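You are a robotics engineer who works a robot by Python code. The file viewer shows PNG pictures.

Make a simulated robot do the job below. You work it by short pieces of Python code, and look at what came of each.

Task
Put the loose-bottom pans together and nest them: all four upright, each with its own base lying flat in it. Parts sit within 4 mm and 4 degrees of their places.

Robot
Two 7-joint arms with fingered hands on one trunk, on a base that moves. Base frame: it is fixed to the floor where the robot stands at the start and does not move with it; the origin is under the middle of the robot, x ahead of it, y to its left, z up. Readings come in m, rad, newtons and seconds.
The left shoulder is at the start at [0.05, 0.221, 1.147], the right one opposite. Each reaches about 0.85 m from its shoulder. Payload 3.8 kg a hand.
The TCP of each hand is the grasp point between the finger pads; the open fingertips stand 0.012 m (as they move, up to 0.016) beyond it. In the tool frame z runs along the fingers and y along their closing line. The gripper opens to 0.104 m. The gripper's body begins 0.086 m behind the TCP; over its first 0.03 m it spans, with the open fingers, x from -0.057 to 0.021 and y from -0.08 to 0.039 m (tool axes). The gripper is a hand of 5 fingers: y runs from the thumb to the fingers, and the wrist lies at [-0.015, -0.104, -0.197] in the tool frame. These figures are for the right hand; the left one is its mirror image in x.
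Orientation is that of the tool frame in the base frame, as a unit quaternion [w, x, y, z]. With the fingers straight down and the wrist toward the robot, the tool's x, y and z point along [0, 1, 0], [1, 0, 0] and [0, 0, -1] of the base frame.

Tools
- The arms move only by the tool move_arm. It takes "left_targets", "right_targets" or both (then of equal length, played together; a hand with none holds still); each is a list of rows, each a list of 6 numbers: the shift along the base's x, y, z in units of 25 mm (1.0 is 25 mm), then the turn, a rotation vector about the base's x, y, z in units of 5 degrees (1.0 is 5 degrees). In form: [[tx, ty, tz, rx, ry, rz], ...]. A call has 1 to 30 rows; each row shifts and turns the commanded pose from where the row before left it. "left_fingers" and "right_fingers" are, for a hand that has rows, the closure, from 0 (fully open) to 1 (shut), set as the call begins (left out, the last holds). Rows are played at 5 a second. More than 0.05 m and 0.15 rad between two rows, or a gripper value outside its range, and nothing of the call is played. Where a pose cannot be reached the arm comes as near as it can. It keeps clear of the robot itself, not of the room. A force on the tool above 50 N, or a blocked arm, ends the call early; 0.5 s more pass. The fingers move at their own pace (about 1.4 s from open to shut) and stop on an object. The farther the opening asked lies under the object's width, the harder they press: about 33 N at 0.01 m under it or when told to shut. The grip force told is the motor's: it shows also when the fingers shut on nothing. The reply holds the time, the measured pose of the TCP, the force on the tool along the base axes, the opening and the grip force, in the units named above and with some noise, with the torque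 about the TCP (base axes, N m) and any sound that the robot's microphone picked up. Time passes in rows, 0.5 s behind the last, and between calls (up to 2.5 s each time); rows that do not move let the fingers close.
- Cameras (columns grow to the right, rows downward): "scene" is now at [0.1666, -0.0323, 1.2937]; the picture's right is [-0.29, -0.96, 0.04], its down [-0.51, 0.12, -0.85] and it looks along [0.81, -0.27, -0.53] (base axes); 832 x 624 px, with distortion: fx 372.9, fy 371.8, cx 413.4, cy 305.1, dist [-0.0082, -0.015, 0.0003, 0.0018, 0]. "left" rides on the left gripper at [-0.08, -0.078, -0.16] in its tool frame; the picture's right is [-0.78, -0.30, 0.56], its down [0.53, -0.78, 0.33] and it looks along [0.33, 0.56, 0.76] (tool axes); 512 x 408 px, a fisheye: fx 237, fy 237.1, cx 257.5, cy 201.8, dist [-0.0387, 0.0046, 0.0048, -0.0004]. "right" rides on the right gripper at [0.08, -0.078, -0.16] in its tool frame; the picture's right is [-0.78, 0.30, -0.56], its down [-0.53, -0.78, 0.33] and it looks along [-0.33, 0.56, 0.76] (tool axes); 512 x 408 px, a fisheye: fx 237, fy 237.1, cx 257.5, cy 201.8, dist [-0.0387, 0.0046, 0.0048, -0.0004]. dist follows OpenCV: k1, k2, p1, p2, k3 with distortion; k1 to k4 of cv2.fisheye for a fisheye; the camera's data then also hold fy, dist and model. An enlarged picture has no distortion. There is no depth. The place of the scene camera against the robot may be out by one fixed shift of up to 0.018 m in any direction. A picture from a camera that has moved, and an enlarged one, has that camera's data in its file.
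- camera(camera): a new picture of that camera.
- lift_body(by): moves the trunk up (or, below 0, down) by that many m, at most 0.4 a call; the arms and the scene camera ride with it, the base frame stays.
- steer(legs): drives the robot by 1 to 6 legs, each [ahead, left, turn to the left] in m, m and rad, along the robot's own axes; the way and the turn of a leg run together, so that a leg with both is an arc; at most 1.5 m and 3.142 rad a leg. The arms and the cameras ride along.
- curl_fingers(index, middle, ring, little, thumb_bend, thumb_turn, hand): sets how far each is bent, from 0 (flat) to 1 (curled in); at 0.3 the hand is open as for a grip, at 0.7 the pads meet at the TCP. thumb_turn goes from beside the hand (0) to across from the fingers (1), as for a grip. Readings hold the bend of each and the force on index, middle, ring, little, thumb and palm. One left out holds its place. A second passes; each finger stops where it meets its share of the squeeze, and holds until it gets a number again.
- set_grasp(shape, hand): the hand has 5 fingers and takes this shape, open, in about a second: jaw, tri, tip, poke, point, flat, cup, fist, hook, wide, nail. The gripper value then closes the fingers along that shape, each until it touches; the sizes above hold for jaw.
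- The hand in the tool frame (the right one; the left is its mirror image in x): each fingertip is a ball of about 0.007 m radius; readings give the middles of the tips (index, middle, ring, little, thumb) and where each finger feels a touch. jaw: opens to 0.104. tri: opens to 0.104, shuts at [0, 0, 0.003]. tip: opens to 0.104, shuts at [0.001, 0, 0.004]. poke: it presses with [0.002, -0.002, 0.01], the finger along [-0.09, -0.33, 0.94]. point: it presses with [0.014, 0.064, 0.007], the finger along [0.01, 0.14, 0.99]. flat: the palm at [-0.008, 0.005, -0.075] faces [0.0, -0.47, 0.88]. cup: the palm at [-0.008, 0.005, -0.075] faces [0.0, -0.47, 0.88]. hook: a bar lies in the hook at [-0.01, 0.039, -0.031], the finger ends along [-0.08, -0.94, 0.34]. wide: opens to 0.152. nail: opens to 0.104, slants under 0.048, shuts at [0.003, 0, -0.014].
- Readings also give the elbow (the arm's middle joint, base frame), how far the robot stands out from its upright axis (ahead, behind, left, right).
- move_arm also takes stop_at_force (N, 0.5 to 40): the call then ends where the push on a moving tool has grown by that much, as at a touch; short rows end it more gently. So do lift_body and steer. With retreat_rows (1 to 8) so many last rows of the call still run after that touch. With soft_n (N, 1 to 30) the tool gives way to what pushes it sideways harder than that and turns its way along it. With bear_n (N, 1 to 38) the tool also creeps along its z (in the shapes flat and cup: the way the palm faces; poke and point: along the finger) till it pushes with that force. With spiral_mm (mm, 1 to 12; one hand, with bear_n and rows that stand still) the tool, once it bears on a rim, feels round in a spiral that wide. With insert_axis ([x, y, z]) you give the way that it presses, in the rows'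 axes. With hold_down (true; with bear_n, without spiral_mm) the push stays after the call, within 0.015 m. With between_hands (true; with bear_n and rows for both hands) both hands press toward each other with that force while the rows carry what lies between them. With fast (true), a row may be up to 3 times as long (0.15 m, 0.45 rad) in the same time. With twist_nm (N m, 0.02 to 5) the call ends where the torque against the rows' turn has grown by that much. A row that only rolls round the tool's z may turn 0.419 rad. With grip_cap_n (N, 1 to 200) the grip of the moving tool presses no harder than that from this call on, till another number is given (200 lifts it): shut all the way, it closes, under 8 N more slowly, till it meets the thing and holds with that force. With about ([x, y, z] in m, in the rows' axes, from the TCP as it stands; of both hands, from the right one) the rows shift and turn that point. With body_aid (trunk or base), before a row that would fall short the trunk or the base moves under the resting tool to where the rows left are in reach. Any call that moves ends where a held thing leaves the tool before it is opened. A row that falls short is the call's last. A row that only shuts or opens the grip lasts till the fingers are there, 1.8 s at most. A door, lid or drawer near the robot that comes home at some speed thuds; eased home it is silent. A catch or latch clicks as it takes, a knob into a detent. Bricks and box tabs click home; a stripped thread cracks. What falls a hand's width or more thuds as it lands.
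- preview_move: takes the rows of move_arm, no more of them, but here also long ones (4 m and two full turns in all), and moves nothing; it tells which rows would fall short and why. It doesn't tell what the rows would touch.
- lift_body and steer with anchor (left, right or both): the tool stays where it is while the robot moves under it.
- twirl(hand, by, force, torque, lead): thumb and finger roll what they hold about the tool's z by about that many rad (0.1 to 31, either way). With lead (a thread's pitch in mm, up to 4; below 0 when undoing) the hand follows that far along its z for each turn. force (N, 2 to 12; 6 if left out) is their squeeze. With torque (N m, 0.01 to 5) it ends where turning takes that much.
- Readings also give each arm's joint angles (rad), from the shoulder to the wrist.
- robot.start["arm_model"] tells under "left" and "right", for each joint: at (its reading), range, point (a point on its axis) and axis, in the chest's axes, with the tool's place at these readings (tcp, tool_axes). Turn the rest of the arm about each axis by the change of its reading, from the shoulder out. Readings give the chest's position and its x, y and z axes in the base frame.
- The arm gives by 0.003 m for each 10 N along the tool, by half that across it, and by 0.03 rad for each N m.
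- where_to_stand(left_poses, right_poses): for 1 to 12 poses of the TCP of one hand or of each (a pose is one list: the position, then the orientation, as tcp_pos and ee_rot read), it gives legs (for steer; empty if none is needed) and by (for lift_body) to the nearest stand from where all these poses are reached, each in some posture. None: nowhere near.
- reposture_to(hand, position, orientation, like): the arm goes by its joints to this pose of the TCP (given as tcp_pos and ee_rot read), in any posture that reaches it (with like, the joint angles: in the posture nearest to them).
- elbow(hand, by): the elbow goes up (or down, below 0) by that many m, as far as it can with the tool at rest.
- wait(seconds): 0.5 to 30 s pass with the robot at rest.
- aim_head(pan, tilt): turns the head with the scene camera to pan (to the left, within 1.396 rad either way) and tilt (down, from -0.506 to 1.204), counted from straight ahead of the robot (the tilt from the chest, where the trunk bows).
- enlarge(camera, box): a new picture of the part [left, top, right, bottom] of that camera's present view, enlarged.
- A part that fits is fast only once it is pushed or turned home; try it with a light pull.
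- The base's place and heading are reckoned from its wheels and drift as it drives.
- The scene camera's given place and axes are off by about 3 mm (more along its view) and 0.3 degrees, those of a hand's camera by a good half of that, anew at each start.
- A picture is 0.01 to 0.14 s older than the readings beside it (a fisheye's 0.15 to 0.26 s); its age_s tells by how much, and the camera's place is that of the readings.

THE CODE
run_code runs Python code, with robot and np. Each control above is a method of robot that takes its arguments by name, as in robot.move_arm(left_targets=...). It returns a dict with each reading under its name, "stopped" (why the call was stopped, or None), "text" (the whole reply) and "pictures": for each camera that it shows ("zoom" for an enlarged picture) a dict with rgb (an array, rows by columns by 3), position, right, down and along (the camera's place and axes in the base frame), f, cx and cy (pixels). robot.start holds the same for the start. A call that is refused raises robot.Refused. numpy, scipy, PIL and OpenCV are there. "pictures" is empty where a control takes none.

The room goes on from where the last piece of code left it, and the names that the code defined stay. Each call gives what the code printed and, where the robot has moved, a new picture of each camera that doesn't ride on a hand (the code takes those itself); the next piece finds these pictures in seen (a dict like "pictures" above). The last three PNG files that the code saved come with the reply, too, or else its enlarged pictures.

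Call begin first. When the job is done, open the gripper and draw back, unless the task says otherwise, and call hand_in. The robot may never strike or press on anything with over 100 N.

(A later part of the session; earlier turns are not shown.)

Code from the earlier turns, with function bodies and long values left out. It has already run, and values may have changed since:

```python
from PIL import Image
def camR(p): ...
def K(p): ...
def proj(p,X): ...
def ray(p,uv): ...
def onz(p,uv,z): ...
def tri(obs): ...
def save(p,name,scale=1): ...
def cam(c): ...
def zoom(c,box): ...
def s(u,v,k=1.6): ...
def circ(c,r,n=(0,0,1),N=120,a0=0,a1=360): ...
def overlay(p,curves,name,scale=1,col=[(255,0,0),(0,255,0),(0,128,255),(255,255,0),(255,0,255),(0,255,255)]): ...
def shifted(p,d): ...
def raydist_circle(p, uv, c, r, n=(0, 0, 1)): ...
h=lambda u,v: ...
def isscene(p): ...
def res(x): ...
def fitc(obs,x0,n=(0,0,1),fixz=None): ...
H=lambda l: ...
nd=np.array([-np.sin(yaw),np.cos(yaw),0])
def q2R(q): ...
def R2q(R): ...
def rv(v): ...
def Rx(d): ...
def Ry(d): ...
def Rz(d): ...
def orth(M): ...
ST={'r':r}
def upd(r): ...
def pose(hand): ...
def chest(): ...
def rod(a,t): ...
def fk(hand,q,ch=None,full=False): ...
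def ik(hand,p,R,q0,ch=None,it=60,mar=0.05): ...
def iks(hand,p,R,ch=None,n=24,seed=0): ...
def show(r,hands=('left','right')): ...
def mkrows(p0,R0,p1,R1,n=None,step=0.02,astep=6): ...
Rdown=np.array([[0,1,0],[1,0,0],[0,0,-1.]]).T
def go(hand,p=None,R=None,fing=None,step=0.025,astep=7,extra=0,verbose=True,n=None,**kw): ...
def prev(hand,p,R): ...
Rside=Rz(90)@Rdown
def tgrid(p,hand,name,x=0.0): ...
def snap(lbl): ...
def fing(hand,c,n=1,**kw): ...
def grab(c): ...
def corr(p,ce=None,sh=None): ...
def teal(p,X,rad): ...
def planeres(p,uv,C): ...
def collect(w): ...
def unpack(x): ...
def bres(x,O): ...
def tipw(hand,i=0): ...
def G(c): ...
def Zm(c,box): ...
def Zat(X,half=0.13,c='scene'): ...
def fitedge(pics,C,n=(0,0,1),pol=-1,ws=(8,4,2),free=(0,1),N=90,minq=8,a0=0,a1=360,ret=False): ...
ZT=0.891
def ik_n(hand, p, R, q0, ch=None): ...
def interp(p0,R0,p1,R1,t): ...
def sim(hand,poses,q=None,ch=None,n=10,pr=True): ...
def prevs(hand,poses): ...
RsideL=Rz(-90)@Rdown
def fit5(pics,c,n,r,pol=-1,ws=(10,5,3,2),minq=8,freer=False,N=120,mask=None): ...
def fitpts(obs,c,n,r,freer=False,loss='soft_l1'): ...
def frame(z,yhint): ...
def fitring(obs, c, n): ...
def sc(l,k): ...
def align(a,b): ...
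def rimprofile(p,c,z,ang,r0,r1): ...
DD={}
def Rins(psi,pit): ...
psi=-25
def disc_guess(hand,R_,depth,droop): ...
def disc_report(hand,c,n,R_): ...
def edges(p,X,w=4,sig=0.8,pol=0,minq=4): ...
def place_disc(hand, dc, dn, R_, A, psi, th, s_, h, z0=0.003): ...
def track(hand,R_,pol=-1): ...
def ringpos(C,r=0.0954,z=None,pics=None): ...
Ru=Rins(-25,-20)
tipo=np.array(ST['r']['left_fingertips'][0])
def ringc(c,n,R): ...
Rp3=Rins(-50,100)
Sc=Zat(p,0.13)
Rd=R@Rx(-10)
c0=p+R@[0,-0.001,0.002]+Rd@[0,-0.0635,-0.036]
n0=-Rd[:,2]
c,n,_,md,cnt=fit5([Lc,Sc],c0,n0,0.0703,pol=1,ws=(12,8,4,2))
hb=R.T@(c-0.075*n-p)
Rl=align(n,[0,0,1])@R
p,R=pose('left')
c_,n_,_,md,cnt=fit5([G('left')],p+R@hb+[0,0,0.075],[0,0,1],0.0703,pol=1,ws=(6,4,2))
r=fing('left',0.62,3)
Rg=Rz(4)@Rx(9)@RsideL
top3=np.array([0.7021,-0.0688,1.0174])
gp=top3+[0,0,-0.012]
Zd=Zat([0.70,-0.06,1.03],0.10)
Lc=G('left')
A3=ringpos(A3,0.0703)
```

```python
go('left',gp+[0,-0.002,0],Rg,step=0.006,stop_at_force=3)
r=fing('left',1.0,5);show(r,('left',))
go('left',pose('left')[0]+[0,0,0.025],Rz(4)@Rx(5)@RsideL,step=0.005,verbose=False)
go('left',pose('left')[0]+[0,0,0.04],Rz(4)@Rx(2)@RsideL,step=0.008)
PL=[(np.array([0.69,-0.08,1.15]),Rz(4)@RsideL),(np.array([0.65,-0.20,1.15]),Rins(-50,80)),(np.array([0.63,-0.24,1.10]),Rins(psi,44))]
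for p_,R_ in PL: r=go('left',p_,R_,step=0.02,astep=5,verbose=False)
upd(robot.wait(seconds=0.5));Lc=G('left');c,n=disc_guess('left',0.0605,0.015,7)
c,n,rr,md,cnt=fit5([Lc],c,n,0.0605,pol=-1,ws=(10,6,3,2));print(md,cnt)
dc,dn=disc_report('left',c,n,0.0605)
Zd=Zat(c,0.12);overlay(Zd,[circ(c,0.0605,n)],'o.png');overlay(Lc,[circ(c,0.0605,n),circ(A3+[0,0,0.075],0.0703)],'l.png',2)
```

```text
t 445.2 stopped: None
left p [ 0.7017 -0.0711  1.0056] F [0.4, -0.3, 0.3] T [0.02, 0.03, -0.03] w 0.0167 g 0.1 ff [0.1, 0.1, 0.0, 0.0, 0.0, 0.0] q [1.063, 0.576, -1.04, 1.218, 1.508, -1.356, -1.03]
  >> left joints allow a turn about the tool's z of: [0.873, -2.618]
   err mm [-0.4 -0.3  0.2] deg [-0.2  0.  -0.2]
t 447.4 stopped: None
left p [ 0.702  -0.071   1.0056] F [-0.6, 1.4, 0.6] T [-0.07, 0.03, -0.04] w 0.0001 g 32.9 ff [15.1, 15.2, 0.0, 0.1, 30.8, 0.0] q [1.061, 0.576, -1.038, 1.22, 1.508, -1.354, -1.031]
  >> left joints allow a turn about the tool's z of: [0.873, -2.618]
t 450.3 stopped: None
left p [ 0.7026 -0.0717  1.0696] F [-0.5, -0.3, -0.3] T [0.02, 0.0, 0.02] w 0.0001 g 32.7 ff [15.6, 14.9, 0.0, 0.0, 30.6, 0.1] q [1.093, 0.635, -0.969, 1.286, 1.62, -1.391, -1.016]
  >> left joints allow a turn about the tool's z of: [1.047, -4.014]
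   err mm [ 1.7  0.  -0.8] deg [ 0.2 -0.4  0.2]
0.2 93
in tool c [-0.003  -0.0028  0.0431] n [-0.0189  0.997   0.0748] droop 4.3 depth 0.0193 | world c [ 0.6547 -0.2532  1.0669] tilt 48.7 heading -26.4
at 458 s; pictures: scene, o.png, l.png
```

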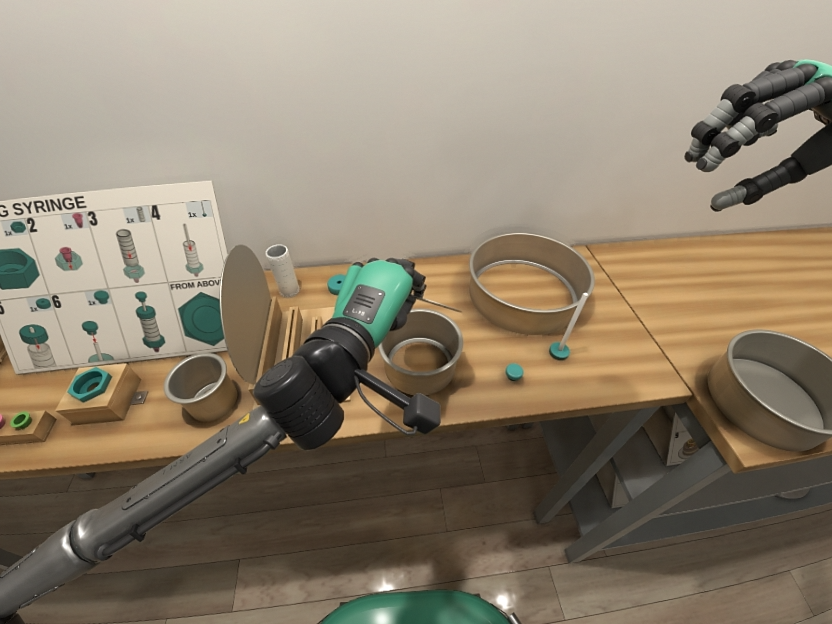

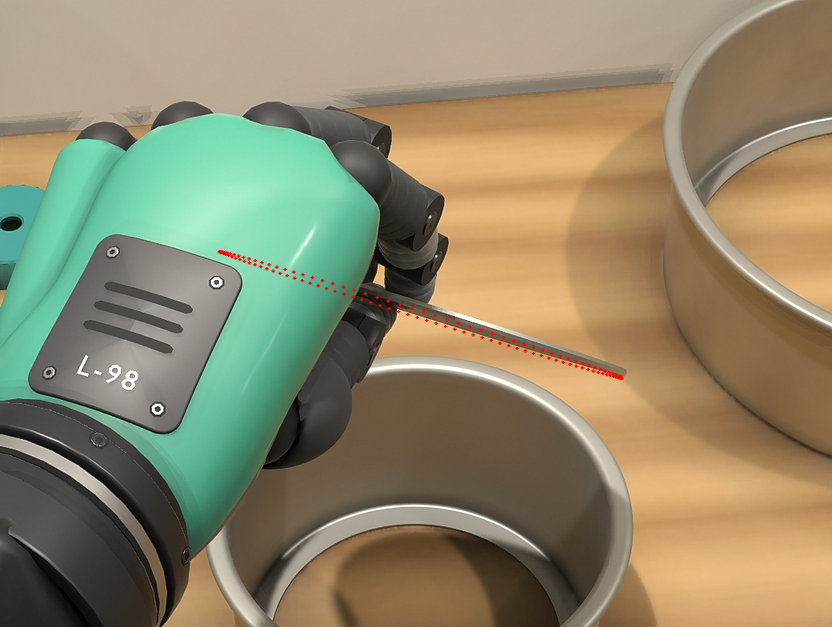

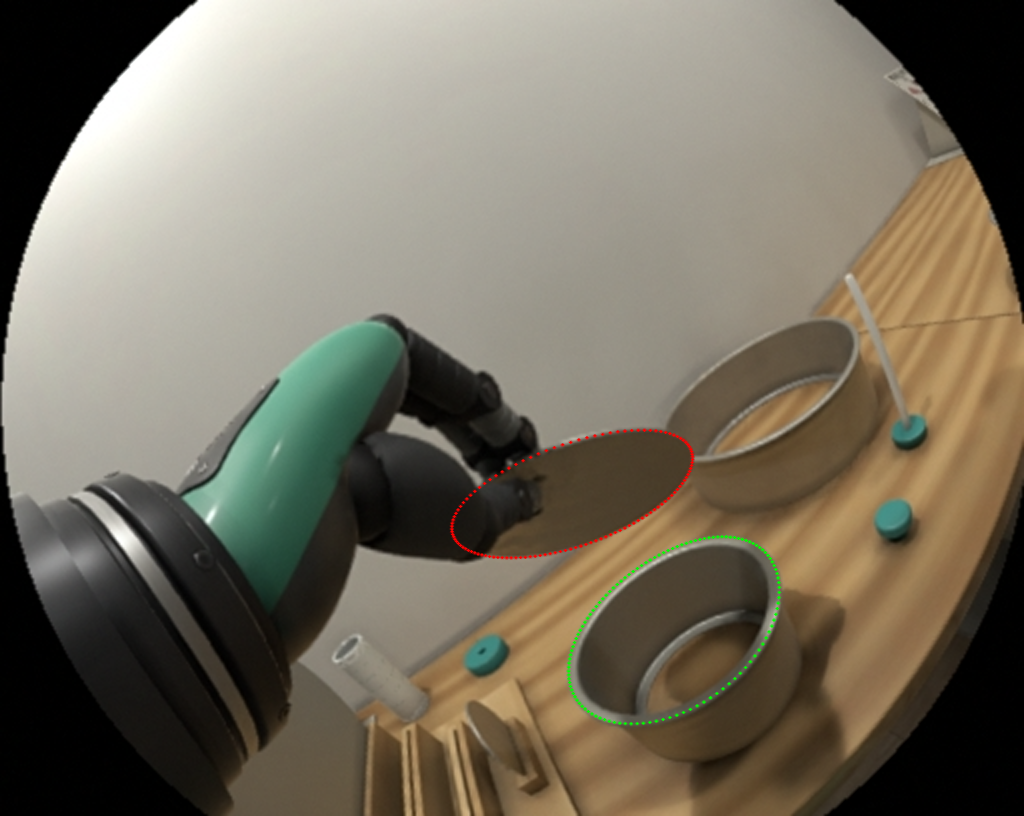

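```python
dc=dc+[0.001,0.001,0.0027]
p_,R_=place_disc('left',dc,dn,0.0605,A3,psi,52,0.003,0.05,z0=0.001);go('left',p_,R_,step=0.012,verbose=False)
p_,R_=place_disc('left',dc,dn,0.0605,A3,psi,52,0.003,0.012,z0=0.001);go('left',p_,R_,step=0.005,stop_at_force=2.5)
p,R=pose('left');Zd=Zat(A3+[0,0,0.06],0.11);overlay(Zd,[circ(p+R@dc,0.0605,R@dn),circ(A3+[0,0,0.075],0.0703)],'o.png')
p_,R_=place_disc('left',dc,dn,0.0605,A3,psi,52,0.004,-0.001,z0=0.001);go('left',p_,R_,step=0.002,stop_at_force=2.5)
p,R=pose('left');Zd=Zat(A3+[0,0,0.06],0.11);overlay(Zd,[circ(p+R@dc,0.0605,R@dn),circ(A3+[0,0,0.075],0.0703)],'o2.png');save(G('left'),'l.png',2)
```

```text
t 462.3 stopped: None
left p [ 0.6398 -0.2411  0.9879] F [-0.2, -0.2, -1.7] T [-0.04, 0.03, -0.01] w 0.0001 g 33.3 ff [14.1, 15.6, 0.0, 0.0, 30.1, 0.0] q [0.201, 0.478, -0.906, 1.89, -0.691, -0.565, 1.183]
  >> left joints allow a turn about the tool's z of: [5.585, -0.873]
   err mm [-0.1  0.3  1.2] deg [ 0.1 -0.1  0.2]
t 464.3 stopped: None
left p [ 0.6415 -0.2413  0.9738] F [0.1, -0.1, -1.0] T [0.05, 0.03, -0.01] w 0.0001 g 32.9 ff [14.1, 15.6, 0.0, 0.1, 30.0, 0.1] q [0.178, 0.457, -0.89, 1.845, -0.742, -0.52, 1.216]
  >> left joints allow a turn about the tool's z of: [5.411, -0.873]
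   err mm [0.7 0.5 0.1] deg [-0.3 -0.  -0. ]
at 464 s; pictures: scene, o.png, o2.png, l.png
```

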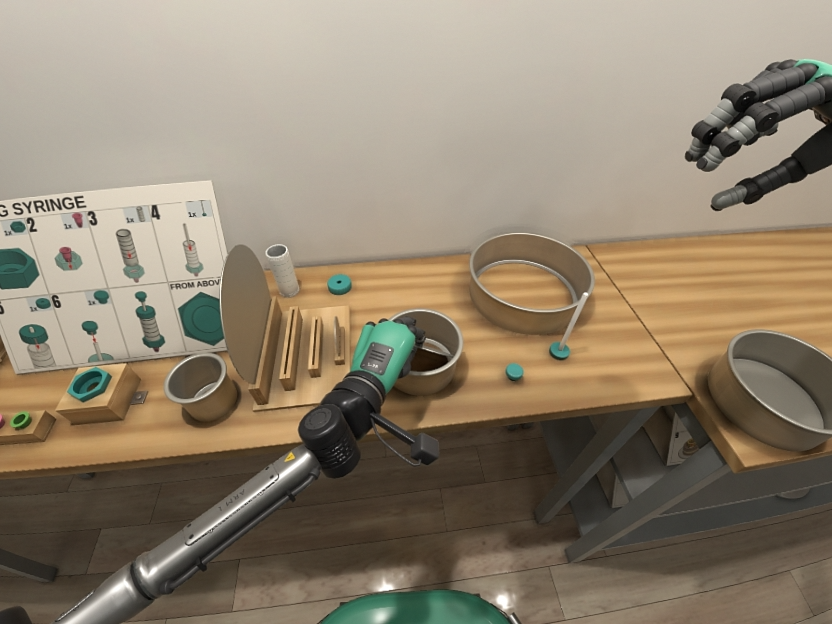

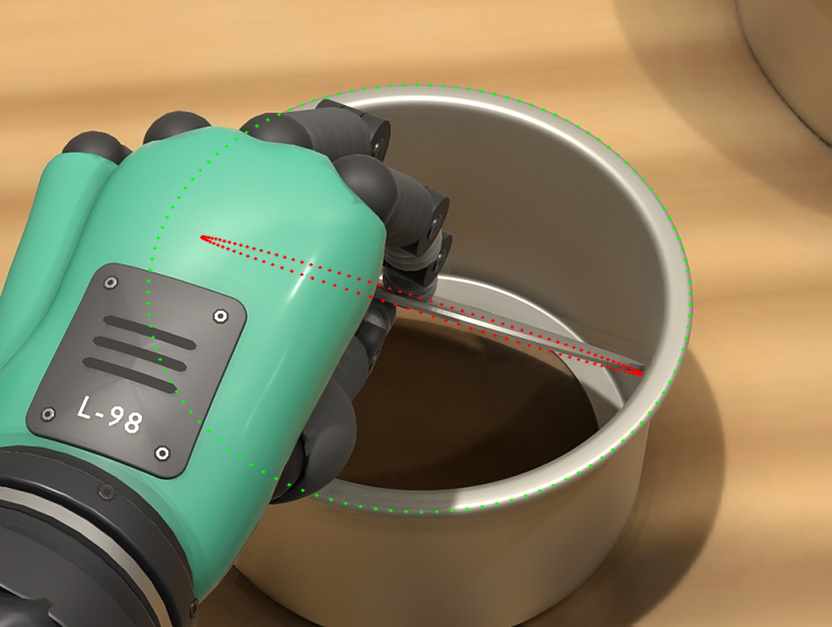

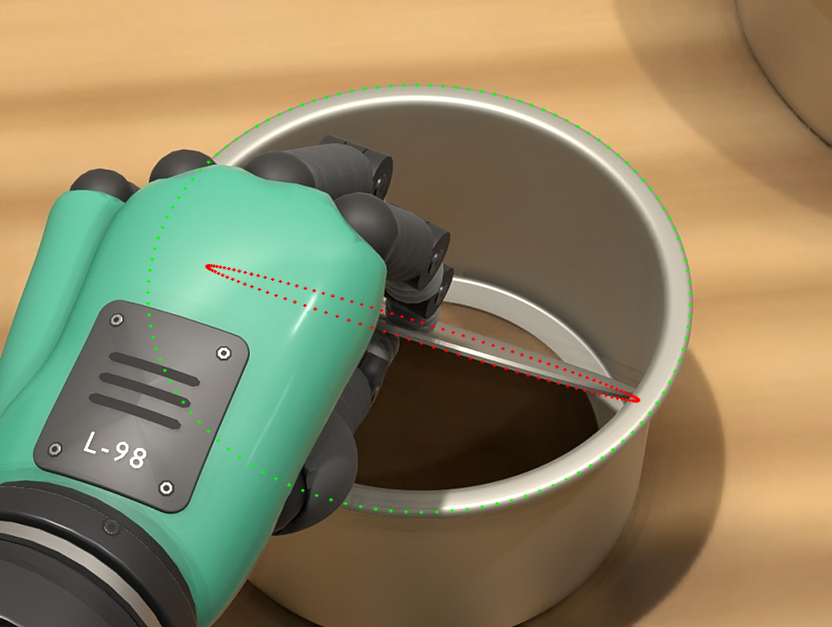

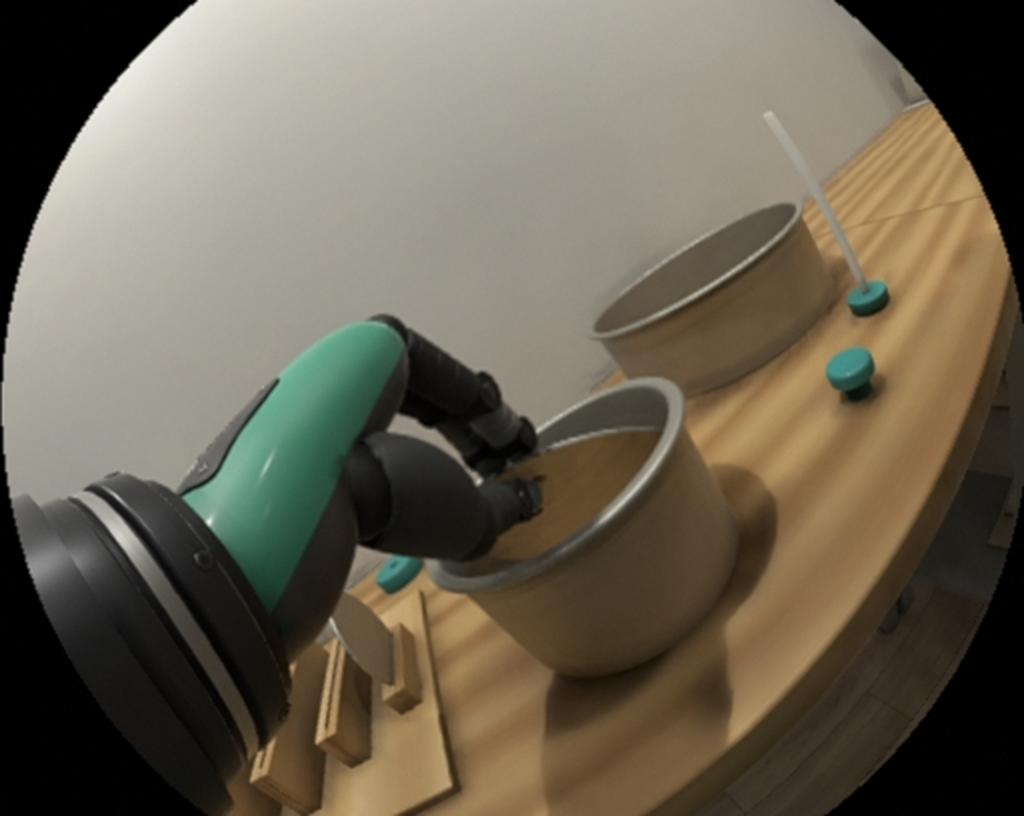

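```python
r=fing('left',0.9,2);show(r,('left',))
p,R=pose('left');r=go('left',p-R[:,2]*0.045,R,n=2)
go('left',[0.62,-0.13,1.13],Rins(-50,80),verbose=False);upd(robot.wait(seconds=0.5))
Zd=Zat(A3+[0,0,0.04],0.10);A3=ringpos(A3,0.0703,pics=[Zd]);Lc=G('left')
overlay(Zd,[circ(A3+[0,0,0.004],0.0605)],'o.png');overlay(Lc,[circ(A3+[0,0,0.004],0.0605)],'l.png',2)
```

```text
t 465.8 stopped: None
left p [ 0.6416 -0.2414  0.9734] F [0.2, 0.1, 0.0] T [0.03, 0.01, -0.05] w 0.0096 g 0.2 ff [0.0, 0.0, 0.1, 0.0, 0.3, 0.1] q [0.178, 0.456, -0.888, 1.845, -0.744, -0.518, 1.218]
  >> left joints allow a turn about the tool's z of: [5.411, -0.873]
t 466.7 stopped: None
left p [ 0.6136 -0.2276  1.006 ] F [-0.1, -0.4, 0.3] T [0.02, 0.01, 0.0] w 0.0093 g 0.0 ff [0.0, 0.1, 0.1, 0.0, 0.0, 0.0] q [0.141, 0.559, -0.89, 2.035, -0.658, -0.609, 1.152]
  >> left joints allow a turn about the tool's z of: [5.585, -0.873]
   err mm [-0.5  0.9 -0.6] deg [0. 0. 0.]
ring [ 0.6632 -0.2543  0.966   0.0703] 0.28 84
at 469 s; pictures: scene, o.png, l.png
```

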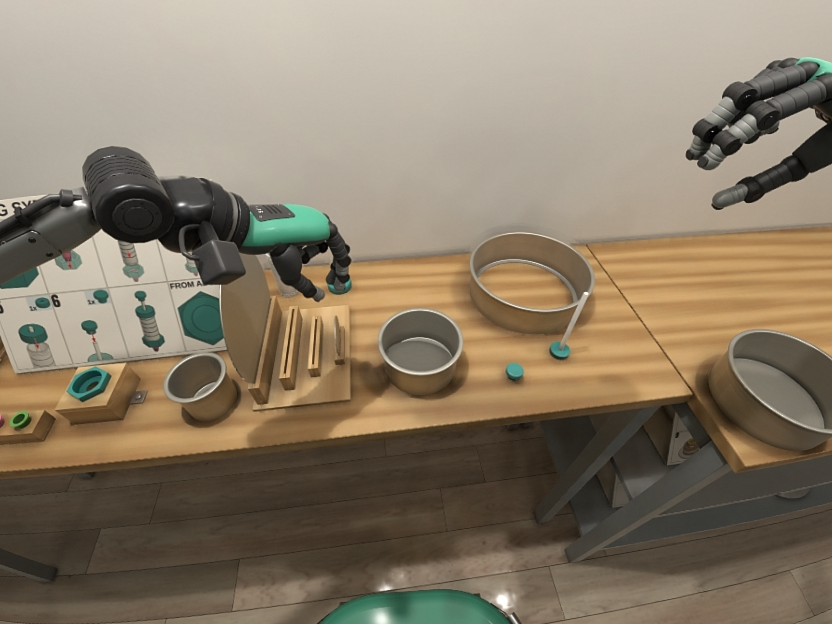

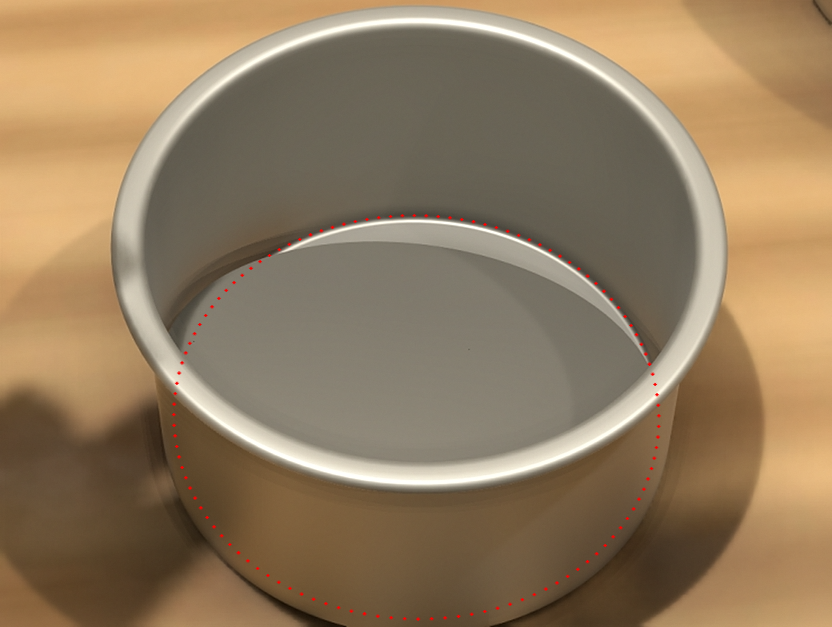

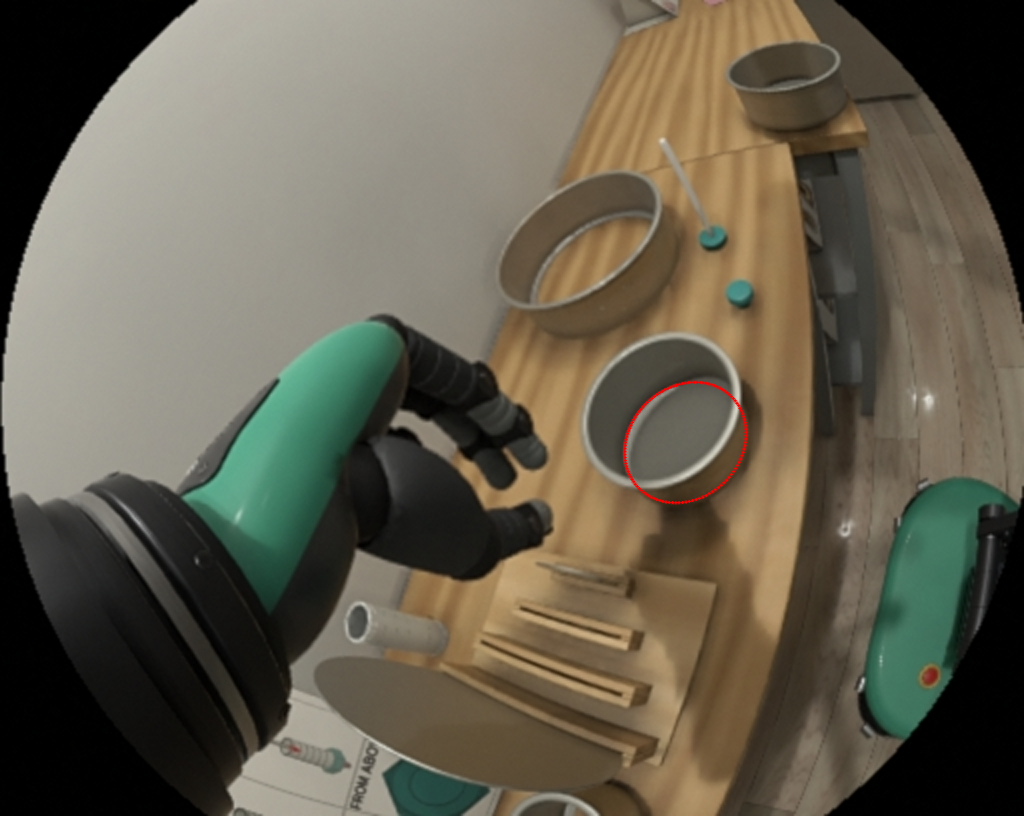

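```python
go('left',[0.58,-0.03,1.20],Rins(-50,80),verbose=False)
upd(robot.set_grasp(shape='point',hand='left'))
upd(robot.set_grasp(shape='jaw',hand='right'))
Rq=Rz(70)@Rdown
g=A3+0.0635*Rq[:,1]+0.002*Rq[:,0]+[0,0,0.040]
go('right',[0.64,-0.33,1.16],Rq,fing=0.64,verbose=False)
go('right',g+[0,0,0.08],Rq,verbose=False)
A3b=ringpos(A3,0.0703)
assert np.linalg.norm(A3b-A3)<0.003
go('right',g,Rq,step=0.01,stop_at_force=3)
r=fing('right',1.0,7);show(r,('right',))
go('right',pose('right')[0]+[0,0,0.05],step=0.008);upd(robot.wait(seconds=0.5))
p,R=pose('right');Rb=G('right');Zd=Zat(p+[-0.02,-0.06,0.02],0.11)
Rd=R@Rx(-8);c0=p+R@[0,-0.001,0.002]+Rd@[0,-0.0635,-0.037];n0=-Rd[:,2]
c,n,_,md,cnt=fit5([Rb,Zd],c0,n0,0.0703,pol=1,ws=(12,8,4,2));print(c,n,md,cnt)
overlay(Rb,[circ(c,0.0703,n)],'r.png',2);overlay(Zd,[circ(c,0.0703,n)],'o.png')
```

```text
ring [ 0.6632 -0.2543  0.966   0.0703] 0.14 56
t 482.5 stopped: None
right p [ 0.6826 -0.1933  0.9288] F [0.3, 0.3, 0.3] T [-0.04, 0.0, -0.01] w 0.0365 g 0.0 ff [0.0, 0.0, 0.0, 0.0, 0.0, 0.0] q [0.801, 0.278, -0.963, 1.229, 1.115, -1.023, -0.6]
  >> right joints allow a turn about the tool's z of: [2.269, -0.698]
   err mm [-0.5  0.6 -2.2] deg [ 0.1 -0.  -0.1]
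t 485.3 stopped: None
right p [ 0.6826 -0.1934  0.9285] F [0.1, 0.1, 0.7] T [0.07, 0.01, 0.01] w 0.0 g 32.7 ff [19.1, 7.9, 1.4, 0.1, 28.9, 0.1] q [0.801, 0.278, -0.962, 1.227, 1.117, -1.023, -0.604]
  >> right joints allow a turn about the tool's z of: [2.269, -0.698]
t 487.2 stopped: None
right p [ 0.6832 -0.1939  0.9795] F [0.2, 0.3, -2.1] T [0.11, -0.03, 0.03] w 0.0 g 33.1 ff [19.3, 10.5, 0.1, 0.1, 29.9, 0.0] q [0.846, 0.311, -0.935, 1.333, 1.124, -1.115, -0.527]
  >> right joints allow a turn about the tool's z of: [2.094, -0.873]
   err mm [ 0.6 -0.5  1. ] deg [ 0.1 -0.   0.1]
[ 0.6514 -0.2516  1.0032] [-0.1339 -0.167   0.9768] 0.25 168
at 488 s; pictures: scene, r.png, o.png
```

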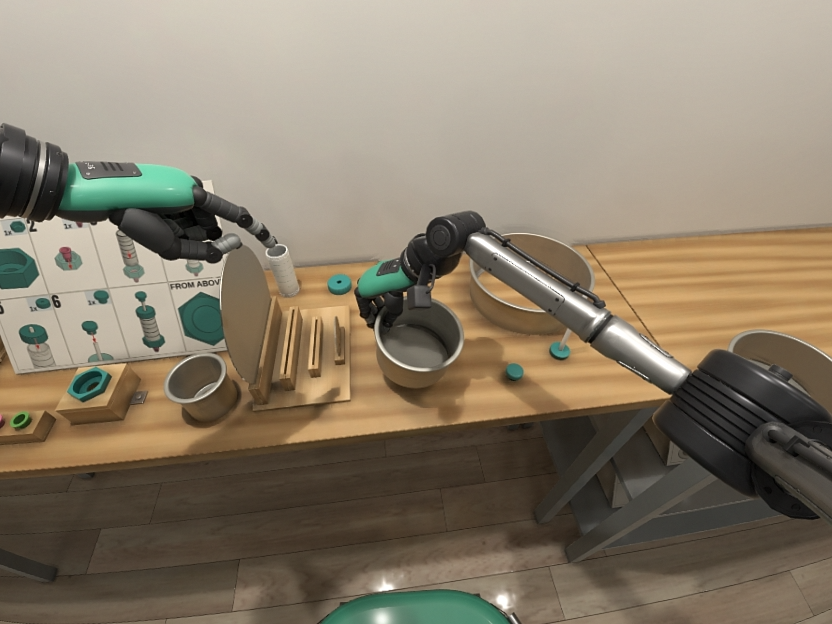

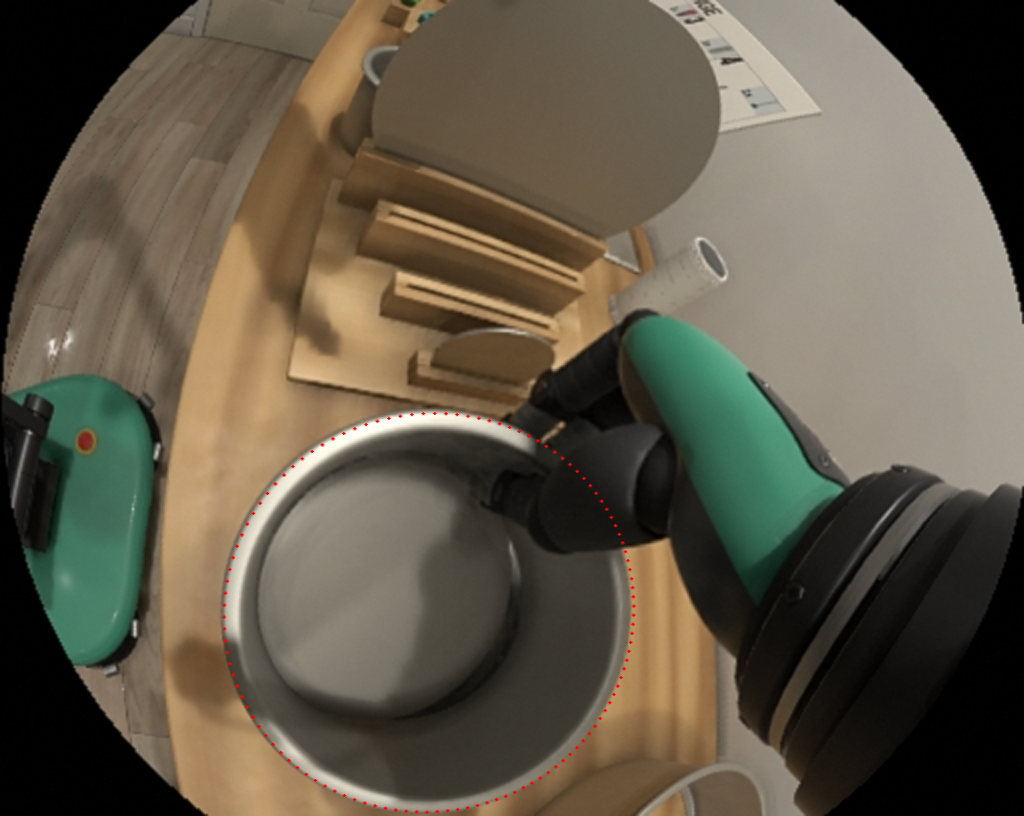

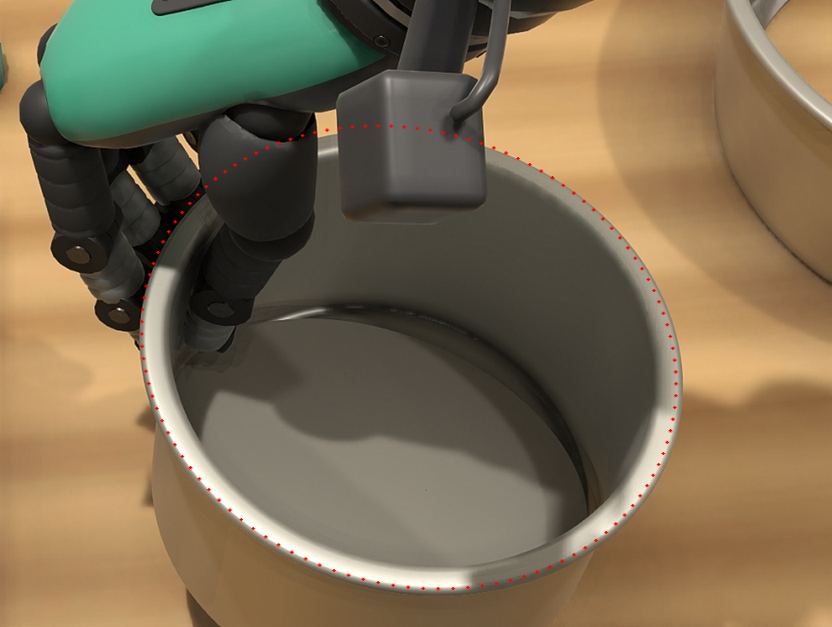

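```python
hc,hn=R.T@(c-p),R.T@n;hb=hc-0.075*hn
Rl=align(n,[0,0,1])@R;bc=np.array([0.62,-0.275,1.27])
PR=[(p+[0,0,0.08],Rl),(bc-Rl@hb,Rl)]
for p_,R_ in PR: r=go('right',p_,R_,step=0.02,verbose=False)
hf=np.array([np.cos(np.radians(-23)),np.sin(np.radians(-23)),0]);foot=bc+0.036*hf
PL=[(np.array([0.60,-0.16,1.13]),Rins(-35,70)),(np.array([0.63,-0.23,1.11]),Rins(-25,22)),(foot-[0,0,0.05]-Ru@tipo,Ru)]
for p_,R_ in PL: r=go('left',p_,R_,step=0.025,astep=7,verbose=False)
show(r);upd(robot.wait(seconds=0.5))
Lc=G('left');Zd=Zat([0.62,-0.27,1.29],0.13);Rb=G('right');p,R=pose('right')
c,n,_,md,cnt=fit5([Rb,Zd],p+R@hc,R@hn,0.0703,pol=1,ws=(8,4,2));print(c,n,md,cnt,[round(float((c-tipw('right',i))@n),4) for i in range(5)])
overlay(Zd,[circ(c,0.0703,n),[tipw('left')]],'o.png');overlay(Lc,[circ(c-0.075*n,0.0525,n),[tipw('left'),foot]],'l.png',2)
```

```text
t 497.7 stopped: None
left p [ 0.676  -0.2859  1.1638] F [-0.4, 0.4, 0.5] T [0.02, 0.02, -0.03] w 0.0001 g 0.1 ff [0.1, 0.0, 0.1, 0.1, 0.0, 0.0] q [0.538, 0.176, -1.119, 1.213, -2.323, -1.281, 2.667]
right p [ 0.649  -0.2227  1.3064] F [0.3, 0.2, -2.2] T [0.12, -0.08, 0.04] w 0.0 g 33.5 ff [19.8, 8.5, 2.5, 0.0, 30.5, 0.1] q [1.473, 0.255, -0.841, 1.328, 1.436, -1.794, -0.187]
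  >> left joints allow a turn about the tool's z of: [2.443, -0.698]
[ 0.6219 -0.2786  1.341 ] [ 0.0331 -0.0013  0.9995] 0.2 148 [0.0393, 0.0379, 0.0319, 0.0244, 0.0359]
at 498 s; pictures: scene, o.png, l.png
```

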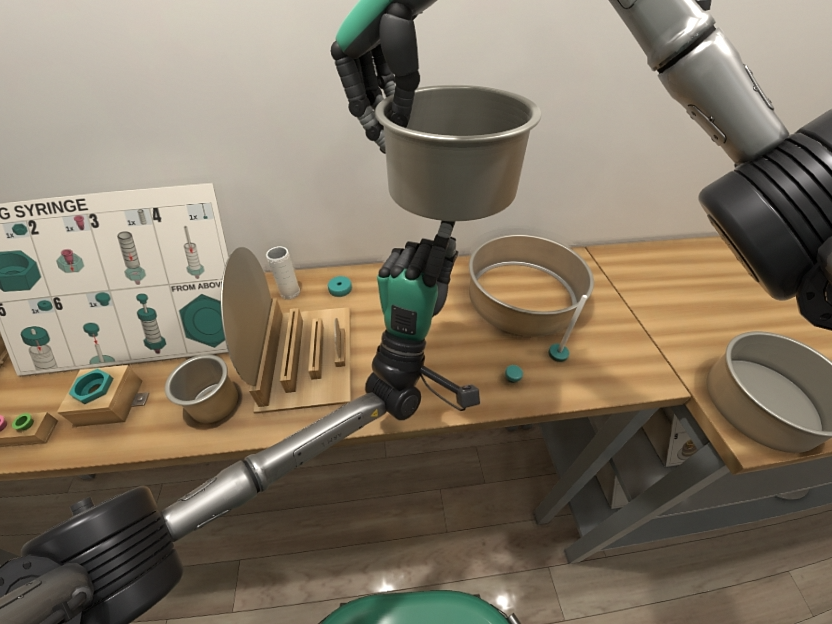

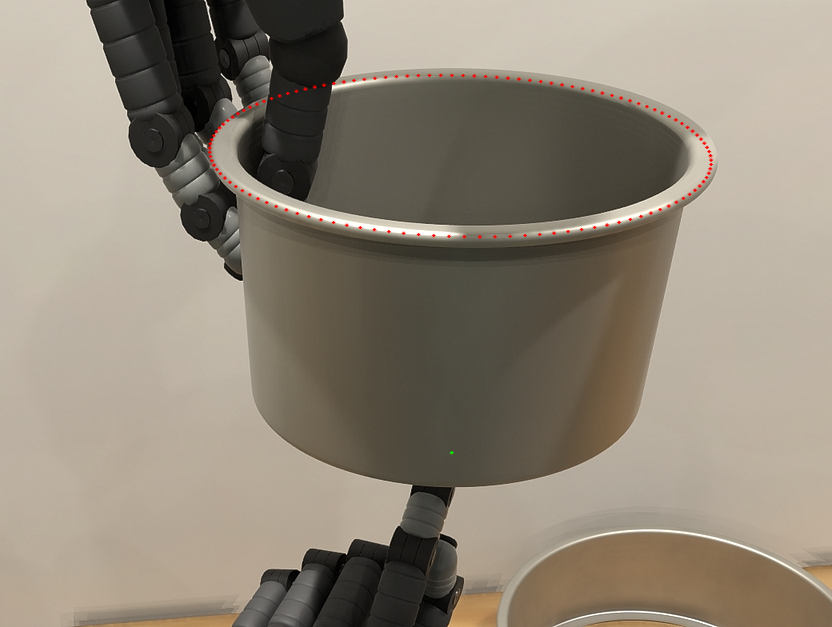

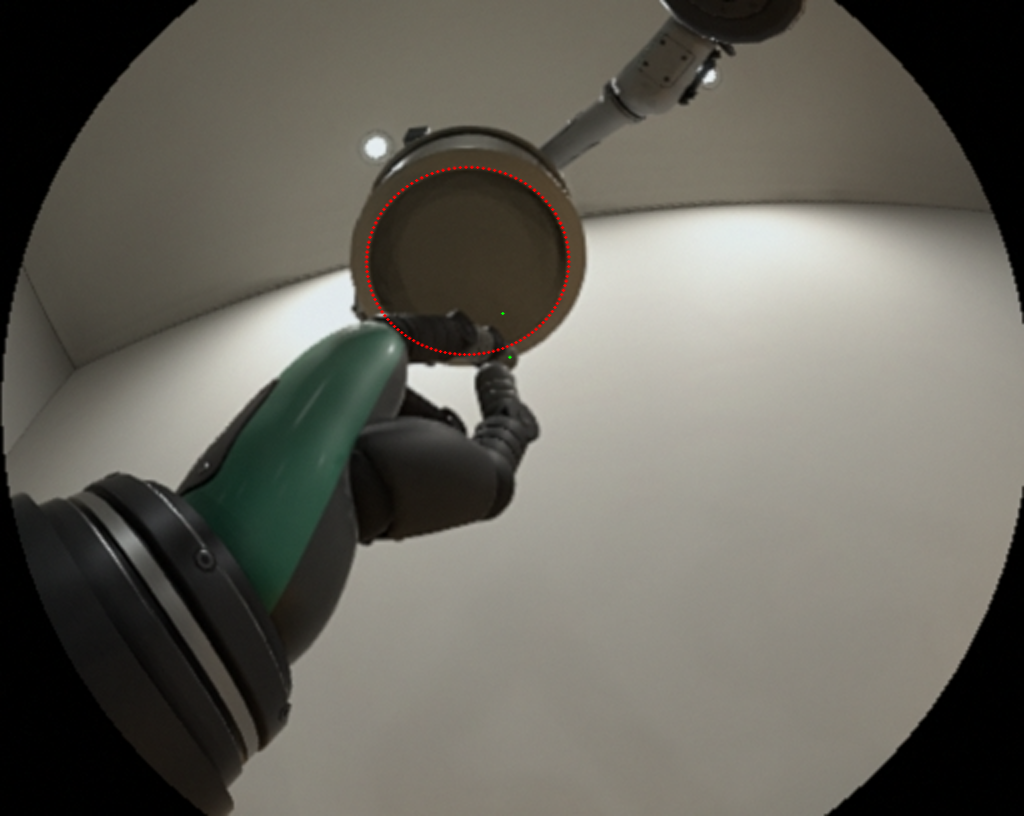

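```python
def nudge(c,n,hf,rad,up=0.010):
    b=c-0.075*n;t0=tipw('left');pl=pose('left')[0];d=b+rad*hf-t0;d[2]=0;z=lambda h:pl+d+[0,0,b[2]+h-t0[2]]
    go('left',z(-0.012),step=0.012,verbose=False)
    r=go('left',z(up),step=0.003,stop_at_force=5)
    Ra=G('right')
    go('left',z(-0.012),step=0.004,verbose=False)
    go('left',pl+d,step=0.015,verbose=False);upd(robot.wait(seconds=0.5))
    Rb=G('right');Lc=G('left');Image.fromarray(np.hstack([Ra['rgb'],Rb['rgb']])).resize((1536,612)).save('r.png');save(Lc,'l.png',2)
nudge(c,n,hf,0.035)
```

```text
t 501.2 stopped: None
left p [ 0.6764 -0.2887  1.2158] F [0.0, -0.2, 0.2] T [0.0, -0.02, 0.0] w 0.096 g 0.0 ff [0.5, 0.0, 0.0, 0.1, 0.0, 0.0] q [0.588, 0.239, -1.131, 1.391, -2.213, -1.173, 2.56]
  >> left joints allow a turn about the tool's z of: [2.443, -1.047]
   err mm [-0.3 -0.6 -1.7] deg [ 0.1 -0.1 -0.1]
at 504 s; pictures: scene, r.png, l.png
```

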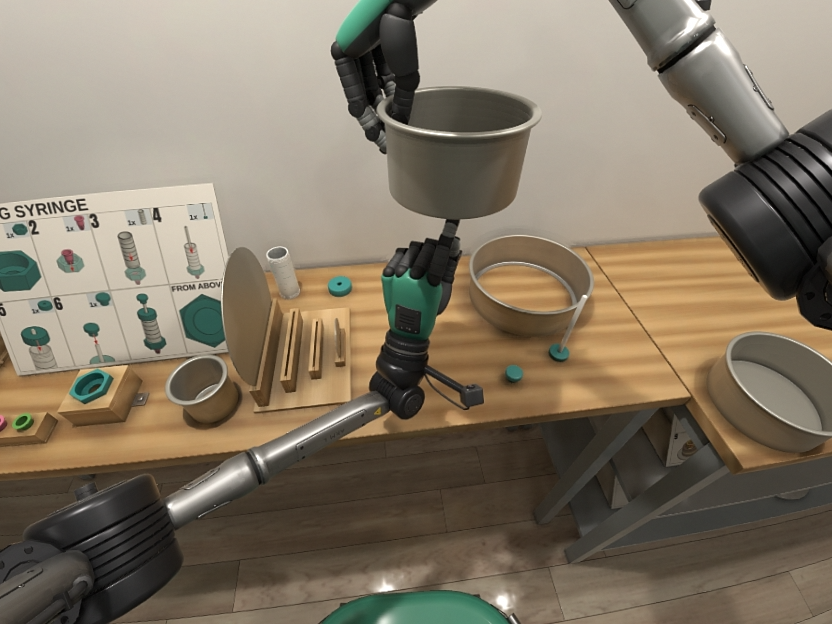

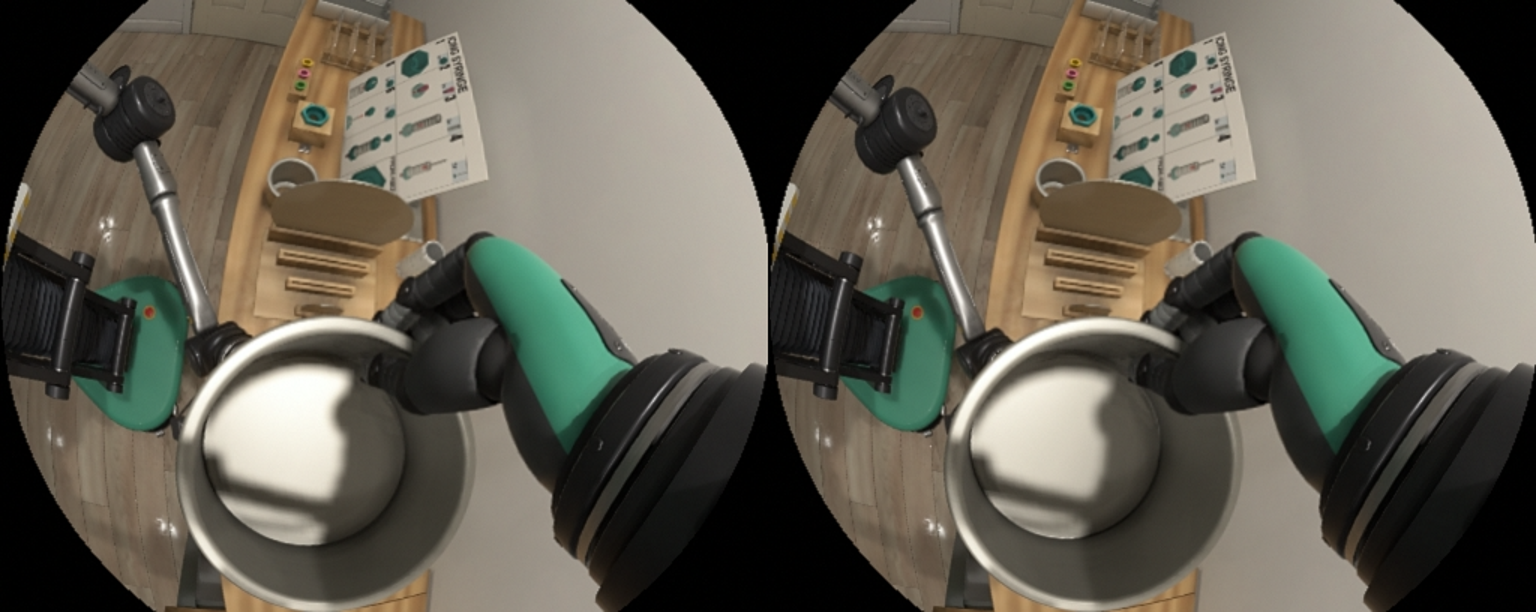

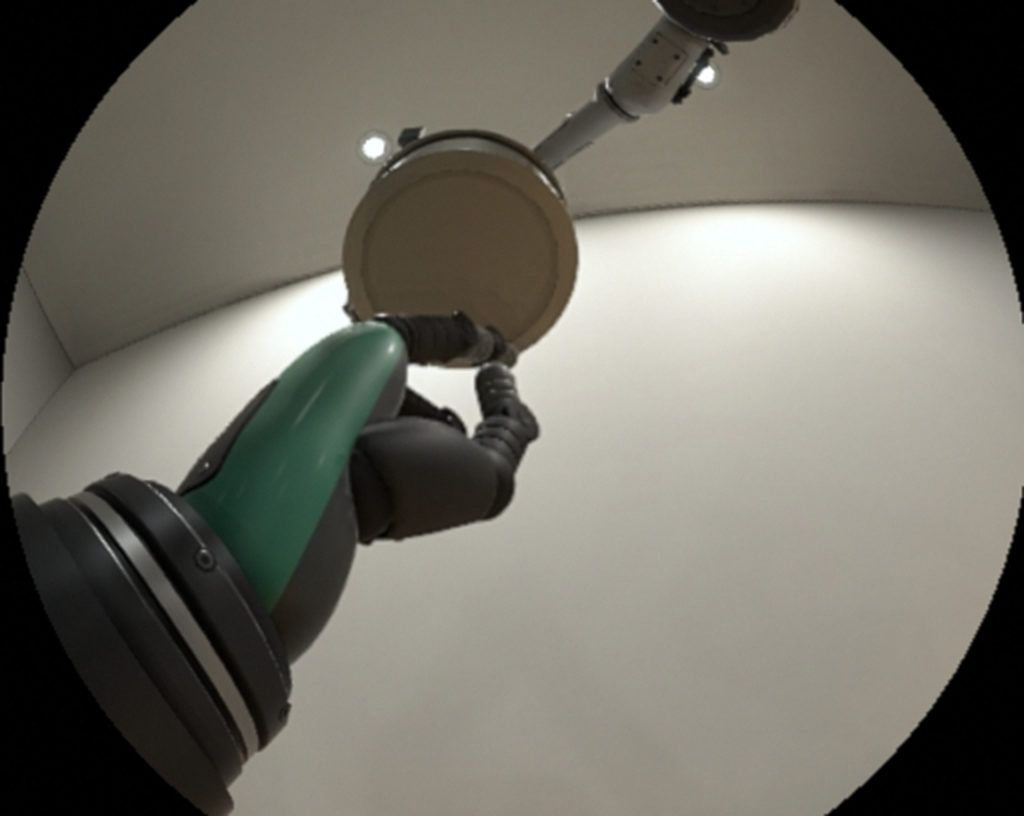

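```python
def left_back():
    go('left',[0.63,-0.23,1.11],Rins(-25,22),verbose=False)
    go('left',[0.60,-0.16,1.13],Rins(-35,70),verbose=False)
    go('left',[0.58,-0.03,1.20],Rins(-50,80),verbose=False)
left_back();show(ST['r'],('left',))
upd(robot.aim_head(pan=-0.5,tilt=0.8))
p,R=pose('right');Rb=G('right');c,n,_,md,cnt=fit5([Rb],c,n,0.0703,pol=1,ws=(6,4,2));print(c,n,md,cnt)
hb=R.T@(c-0.075*n-p);hc,hn=R.T@(c-p),R.T@n
Rl=Rz(-75)@align(n,[0,0,1])@R;P3=np.array([0.660,-0.655,ZT])
PR=[(P3+[-0.02,0.05,0.33]-Rl@hb,Rl),(P3+[0,0,0.2]-Rl@hb,Rl),(P3+[0,0,0.03]-Rl@hb,Rl)];sim('right',PR);prevs('right',PR)
Sc=G('scene');overlay(Sc,[circ(P3,0.063),[[0.677,-0.51,1.045]]],'o.png')
print('camera at',PR[2][0]-[0,0,0.03]+Rl@[0.08,-0.078,-0.16])
```

```text
t 509.7 stopped: None
left p [ 0.5819 -0.0304  1.2004] F [-0.3, 0.1, -0.3] T [0.01, -0.01, -0.03] w 0.0001 g 0.0 ff [0.0, 0.0, 0.0, 0.0, 0.0, 0.1] q [1.065, 1.408, -0.915, 2.199, 1.696, -0.918, -0.136]
  >> left joints allow a turn about the tool's z of: [3.142, -2.793]
[ 0.6226 -0.2791  1.3435] [-0.0156  0.0112  0.9998] 0.16 70
right [ 0.701 -0.614  1.26 ] err 0.0002 margin 0.25 q [ 1.51  1.12 -1.09  1.41  1.39 -1.53  0.36] elbow [ 0.33 -0.69  1.34] wrist [ 0.63 -0.64  1.47]
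right [ 0.721 -0.664  1.13 ] err 0.0 margin 0.52 q [ 1.32  1.15 -1.2   1.27  1.43 -1.21  0.22] elbow [ 0.33 -0.7   1.31] wrist [ 0.65 -0.69  1.34]
right [ 0.721 -0.664  0.96 ] err 0.0 margin 0.84 q [ 1.03  1.03 -1.23  1.1   1.42 -0.86  0.15] elbow [ 0.34 -0.68  1.26] wrist [ 0.65 -0.69  1.17]
10 rows each: every row is in reach
camera at [ 0.6814 -0.5956  1.1083]
at 511 s; pictures: scene, o.png
```

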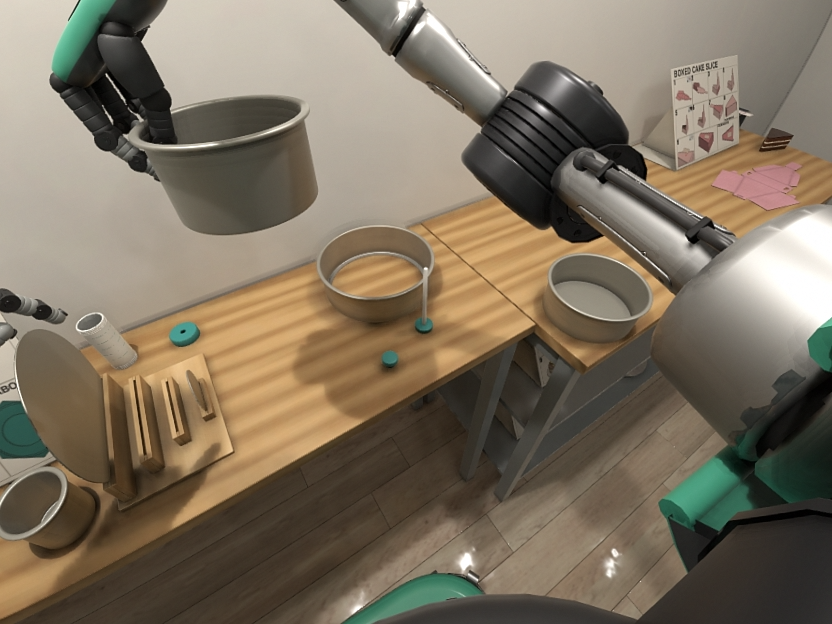

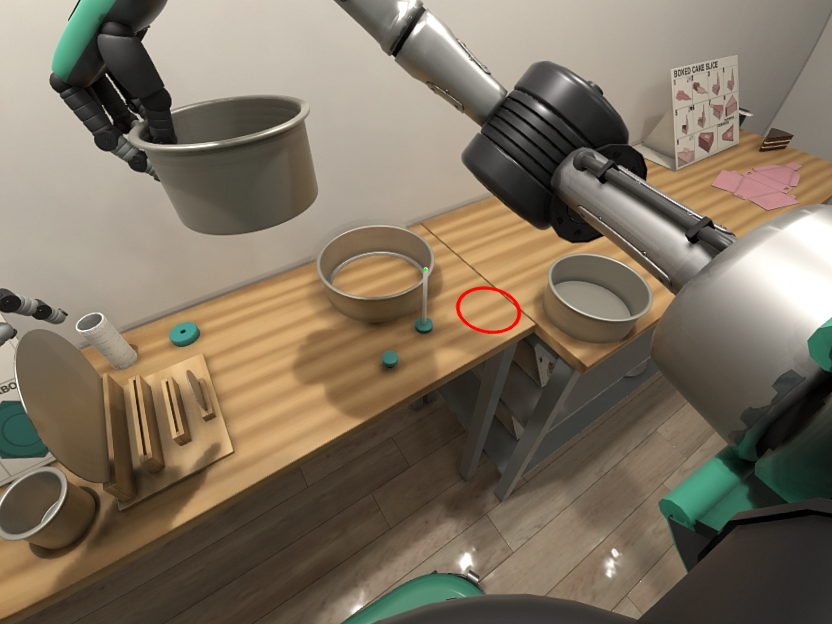

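```python
P3=np.array([0.660,-0.645,ZT])
PR=[(P3+[-0.02,0.03,0.33]-Rl@hb,Rl),(P3+[0,0,0.2]-Rl@hb,Rl),(P3+[0,0,0.025]-Rl@hb,Rl)]
for p_,R_ in PR: r=go('right',p_,R_,step=0.02,verbose=False)
r=go('right',pose('right')[0]-[0,0,0.04],step=0.003,stop_at_force=3.5);print(pose('right')[0]+pose('right')[1]@hb)
p,R=pose('right');c,n,_,md,cnt=fit5([G('right')],p+R@hc,R@hn,0.0703,pol=1,ws=(6,4,2));print(c,n,md,cnt)
assert c[2]<ZT+0.080
fing('right',0.88,2);r=fing('right',0.64,3)
go('right',pose('right')[0]+[0,0,0.12],step=0.012,verbose=False)
go('right',[0.62,-0.66,1.24],Rz(20)@Rdown,verbose=False);upd(robot.wait(seconds=0.5))
Zp=Zat(P3+[0,0,0.04],0.15);P3=ringpos(c,0.0703,pics=[Zp]);save(Zp,'p.png')
upd(robot.aim_head(pan=0.4,tilt=0.85))
Z4_=Zat([0.615,0.10,0.94],0.11)
A4=ringpos([0.613,0.103,0],0.0453,pics=[Z4_]);overlay(Z4_,[circ(A4+[0,0,0.075],0.0453)],'o.png')
```

```text
t 522.8 stopped: stopped in row 11 (right hand): the force on the tool changed by as much as was asked; the commanded pose now lies on the row's line, as far along as the tool got
right p [ 0.7215 -0.6534  0.9297] F [0.6, -0.8, -1.0] T [-0.06, -0.09, -0.05] w 0.0 g 32.8 ff [19.3, 8.7, 2.2, 0.1, 29.3, 0.0] q [0.733, 0.888, -0.745, 1.054, 1.147, -0.96, 0.091]
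  >> right joints allow a turn about the tool's z of: [1.571, -0.698]
  >> stopped in row 11 (right hand): the force on the tool changed by as much as was asked; the commanded pose now lies on the row's line, as far along as the tool got
   err mm [ 0.2  0.1 15.5] deg [-0.3 -0.1 -0.1]
[ 0.6607 -0.6444  0.8909]
[ 0.6614 -0.6442  0.9641] [ 0.0722 -0.0358  0.9968] 0.24 98
ring [ 0.6613 -0.6398  0.966   0.0703] 0.22 75
ring [0.6061 0.0953 0.966  0.0453] 0.41 90
at 532 s; pictures: scene, p.png, o.png
```

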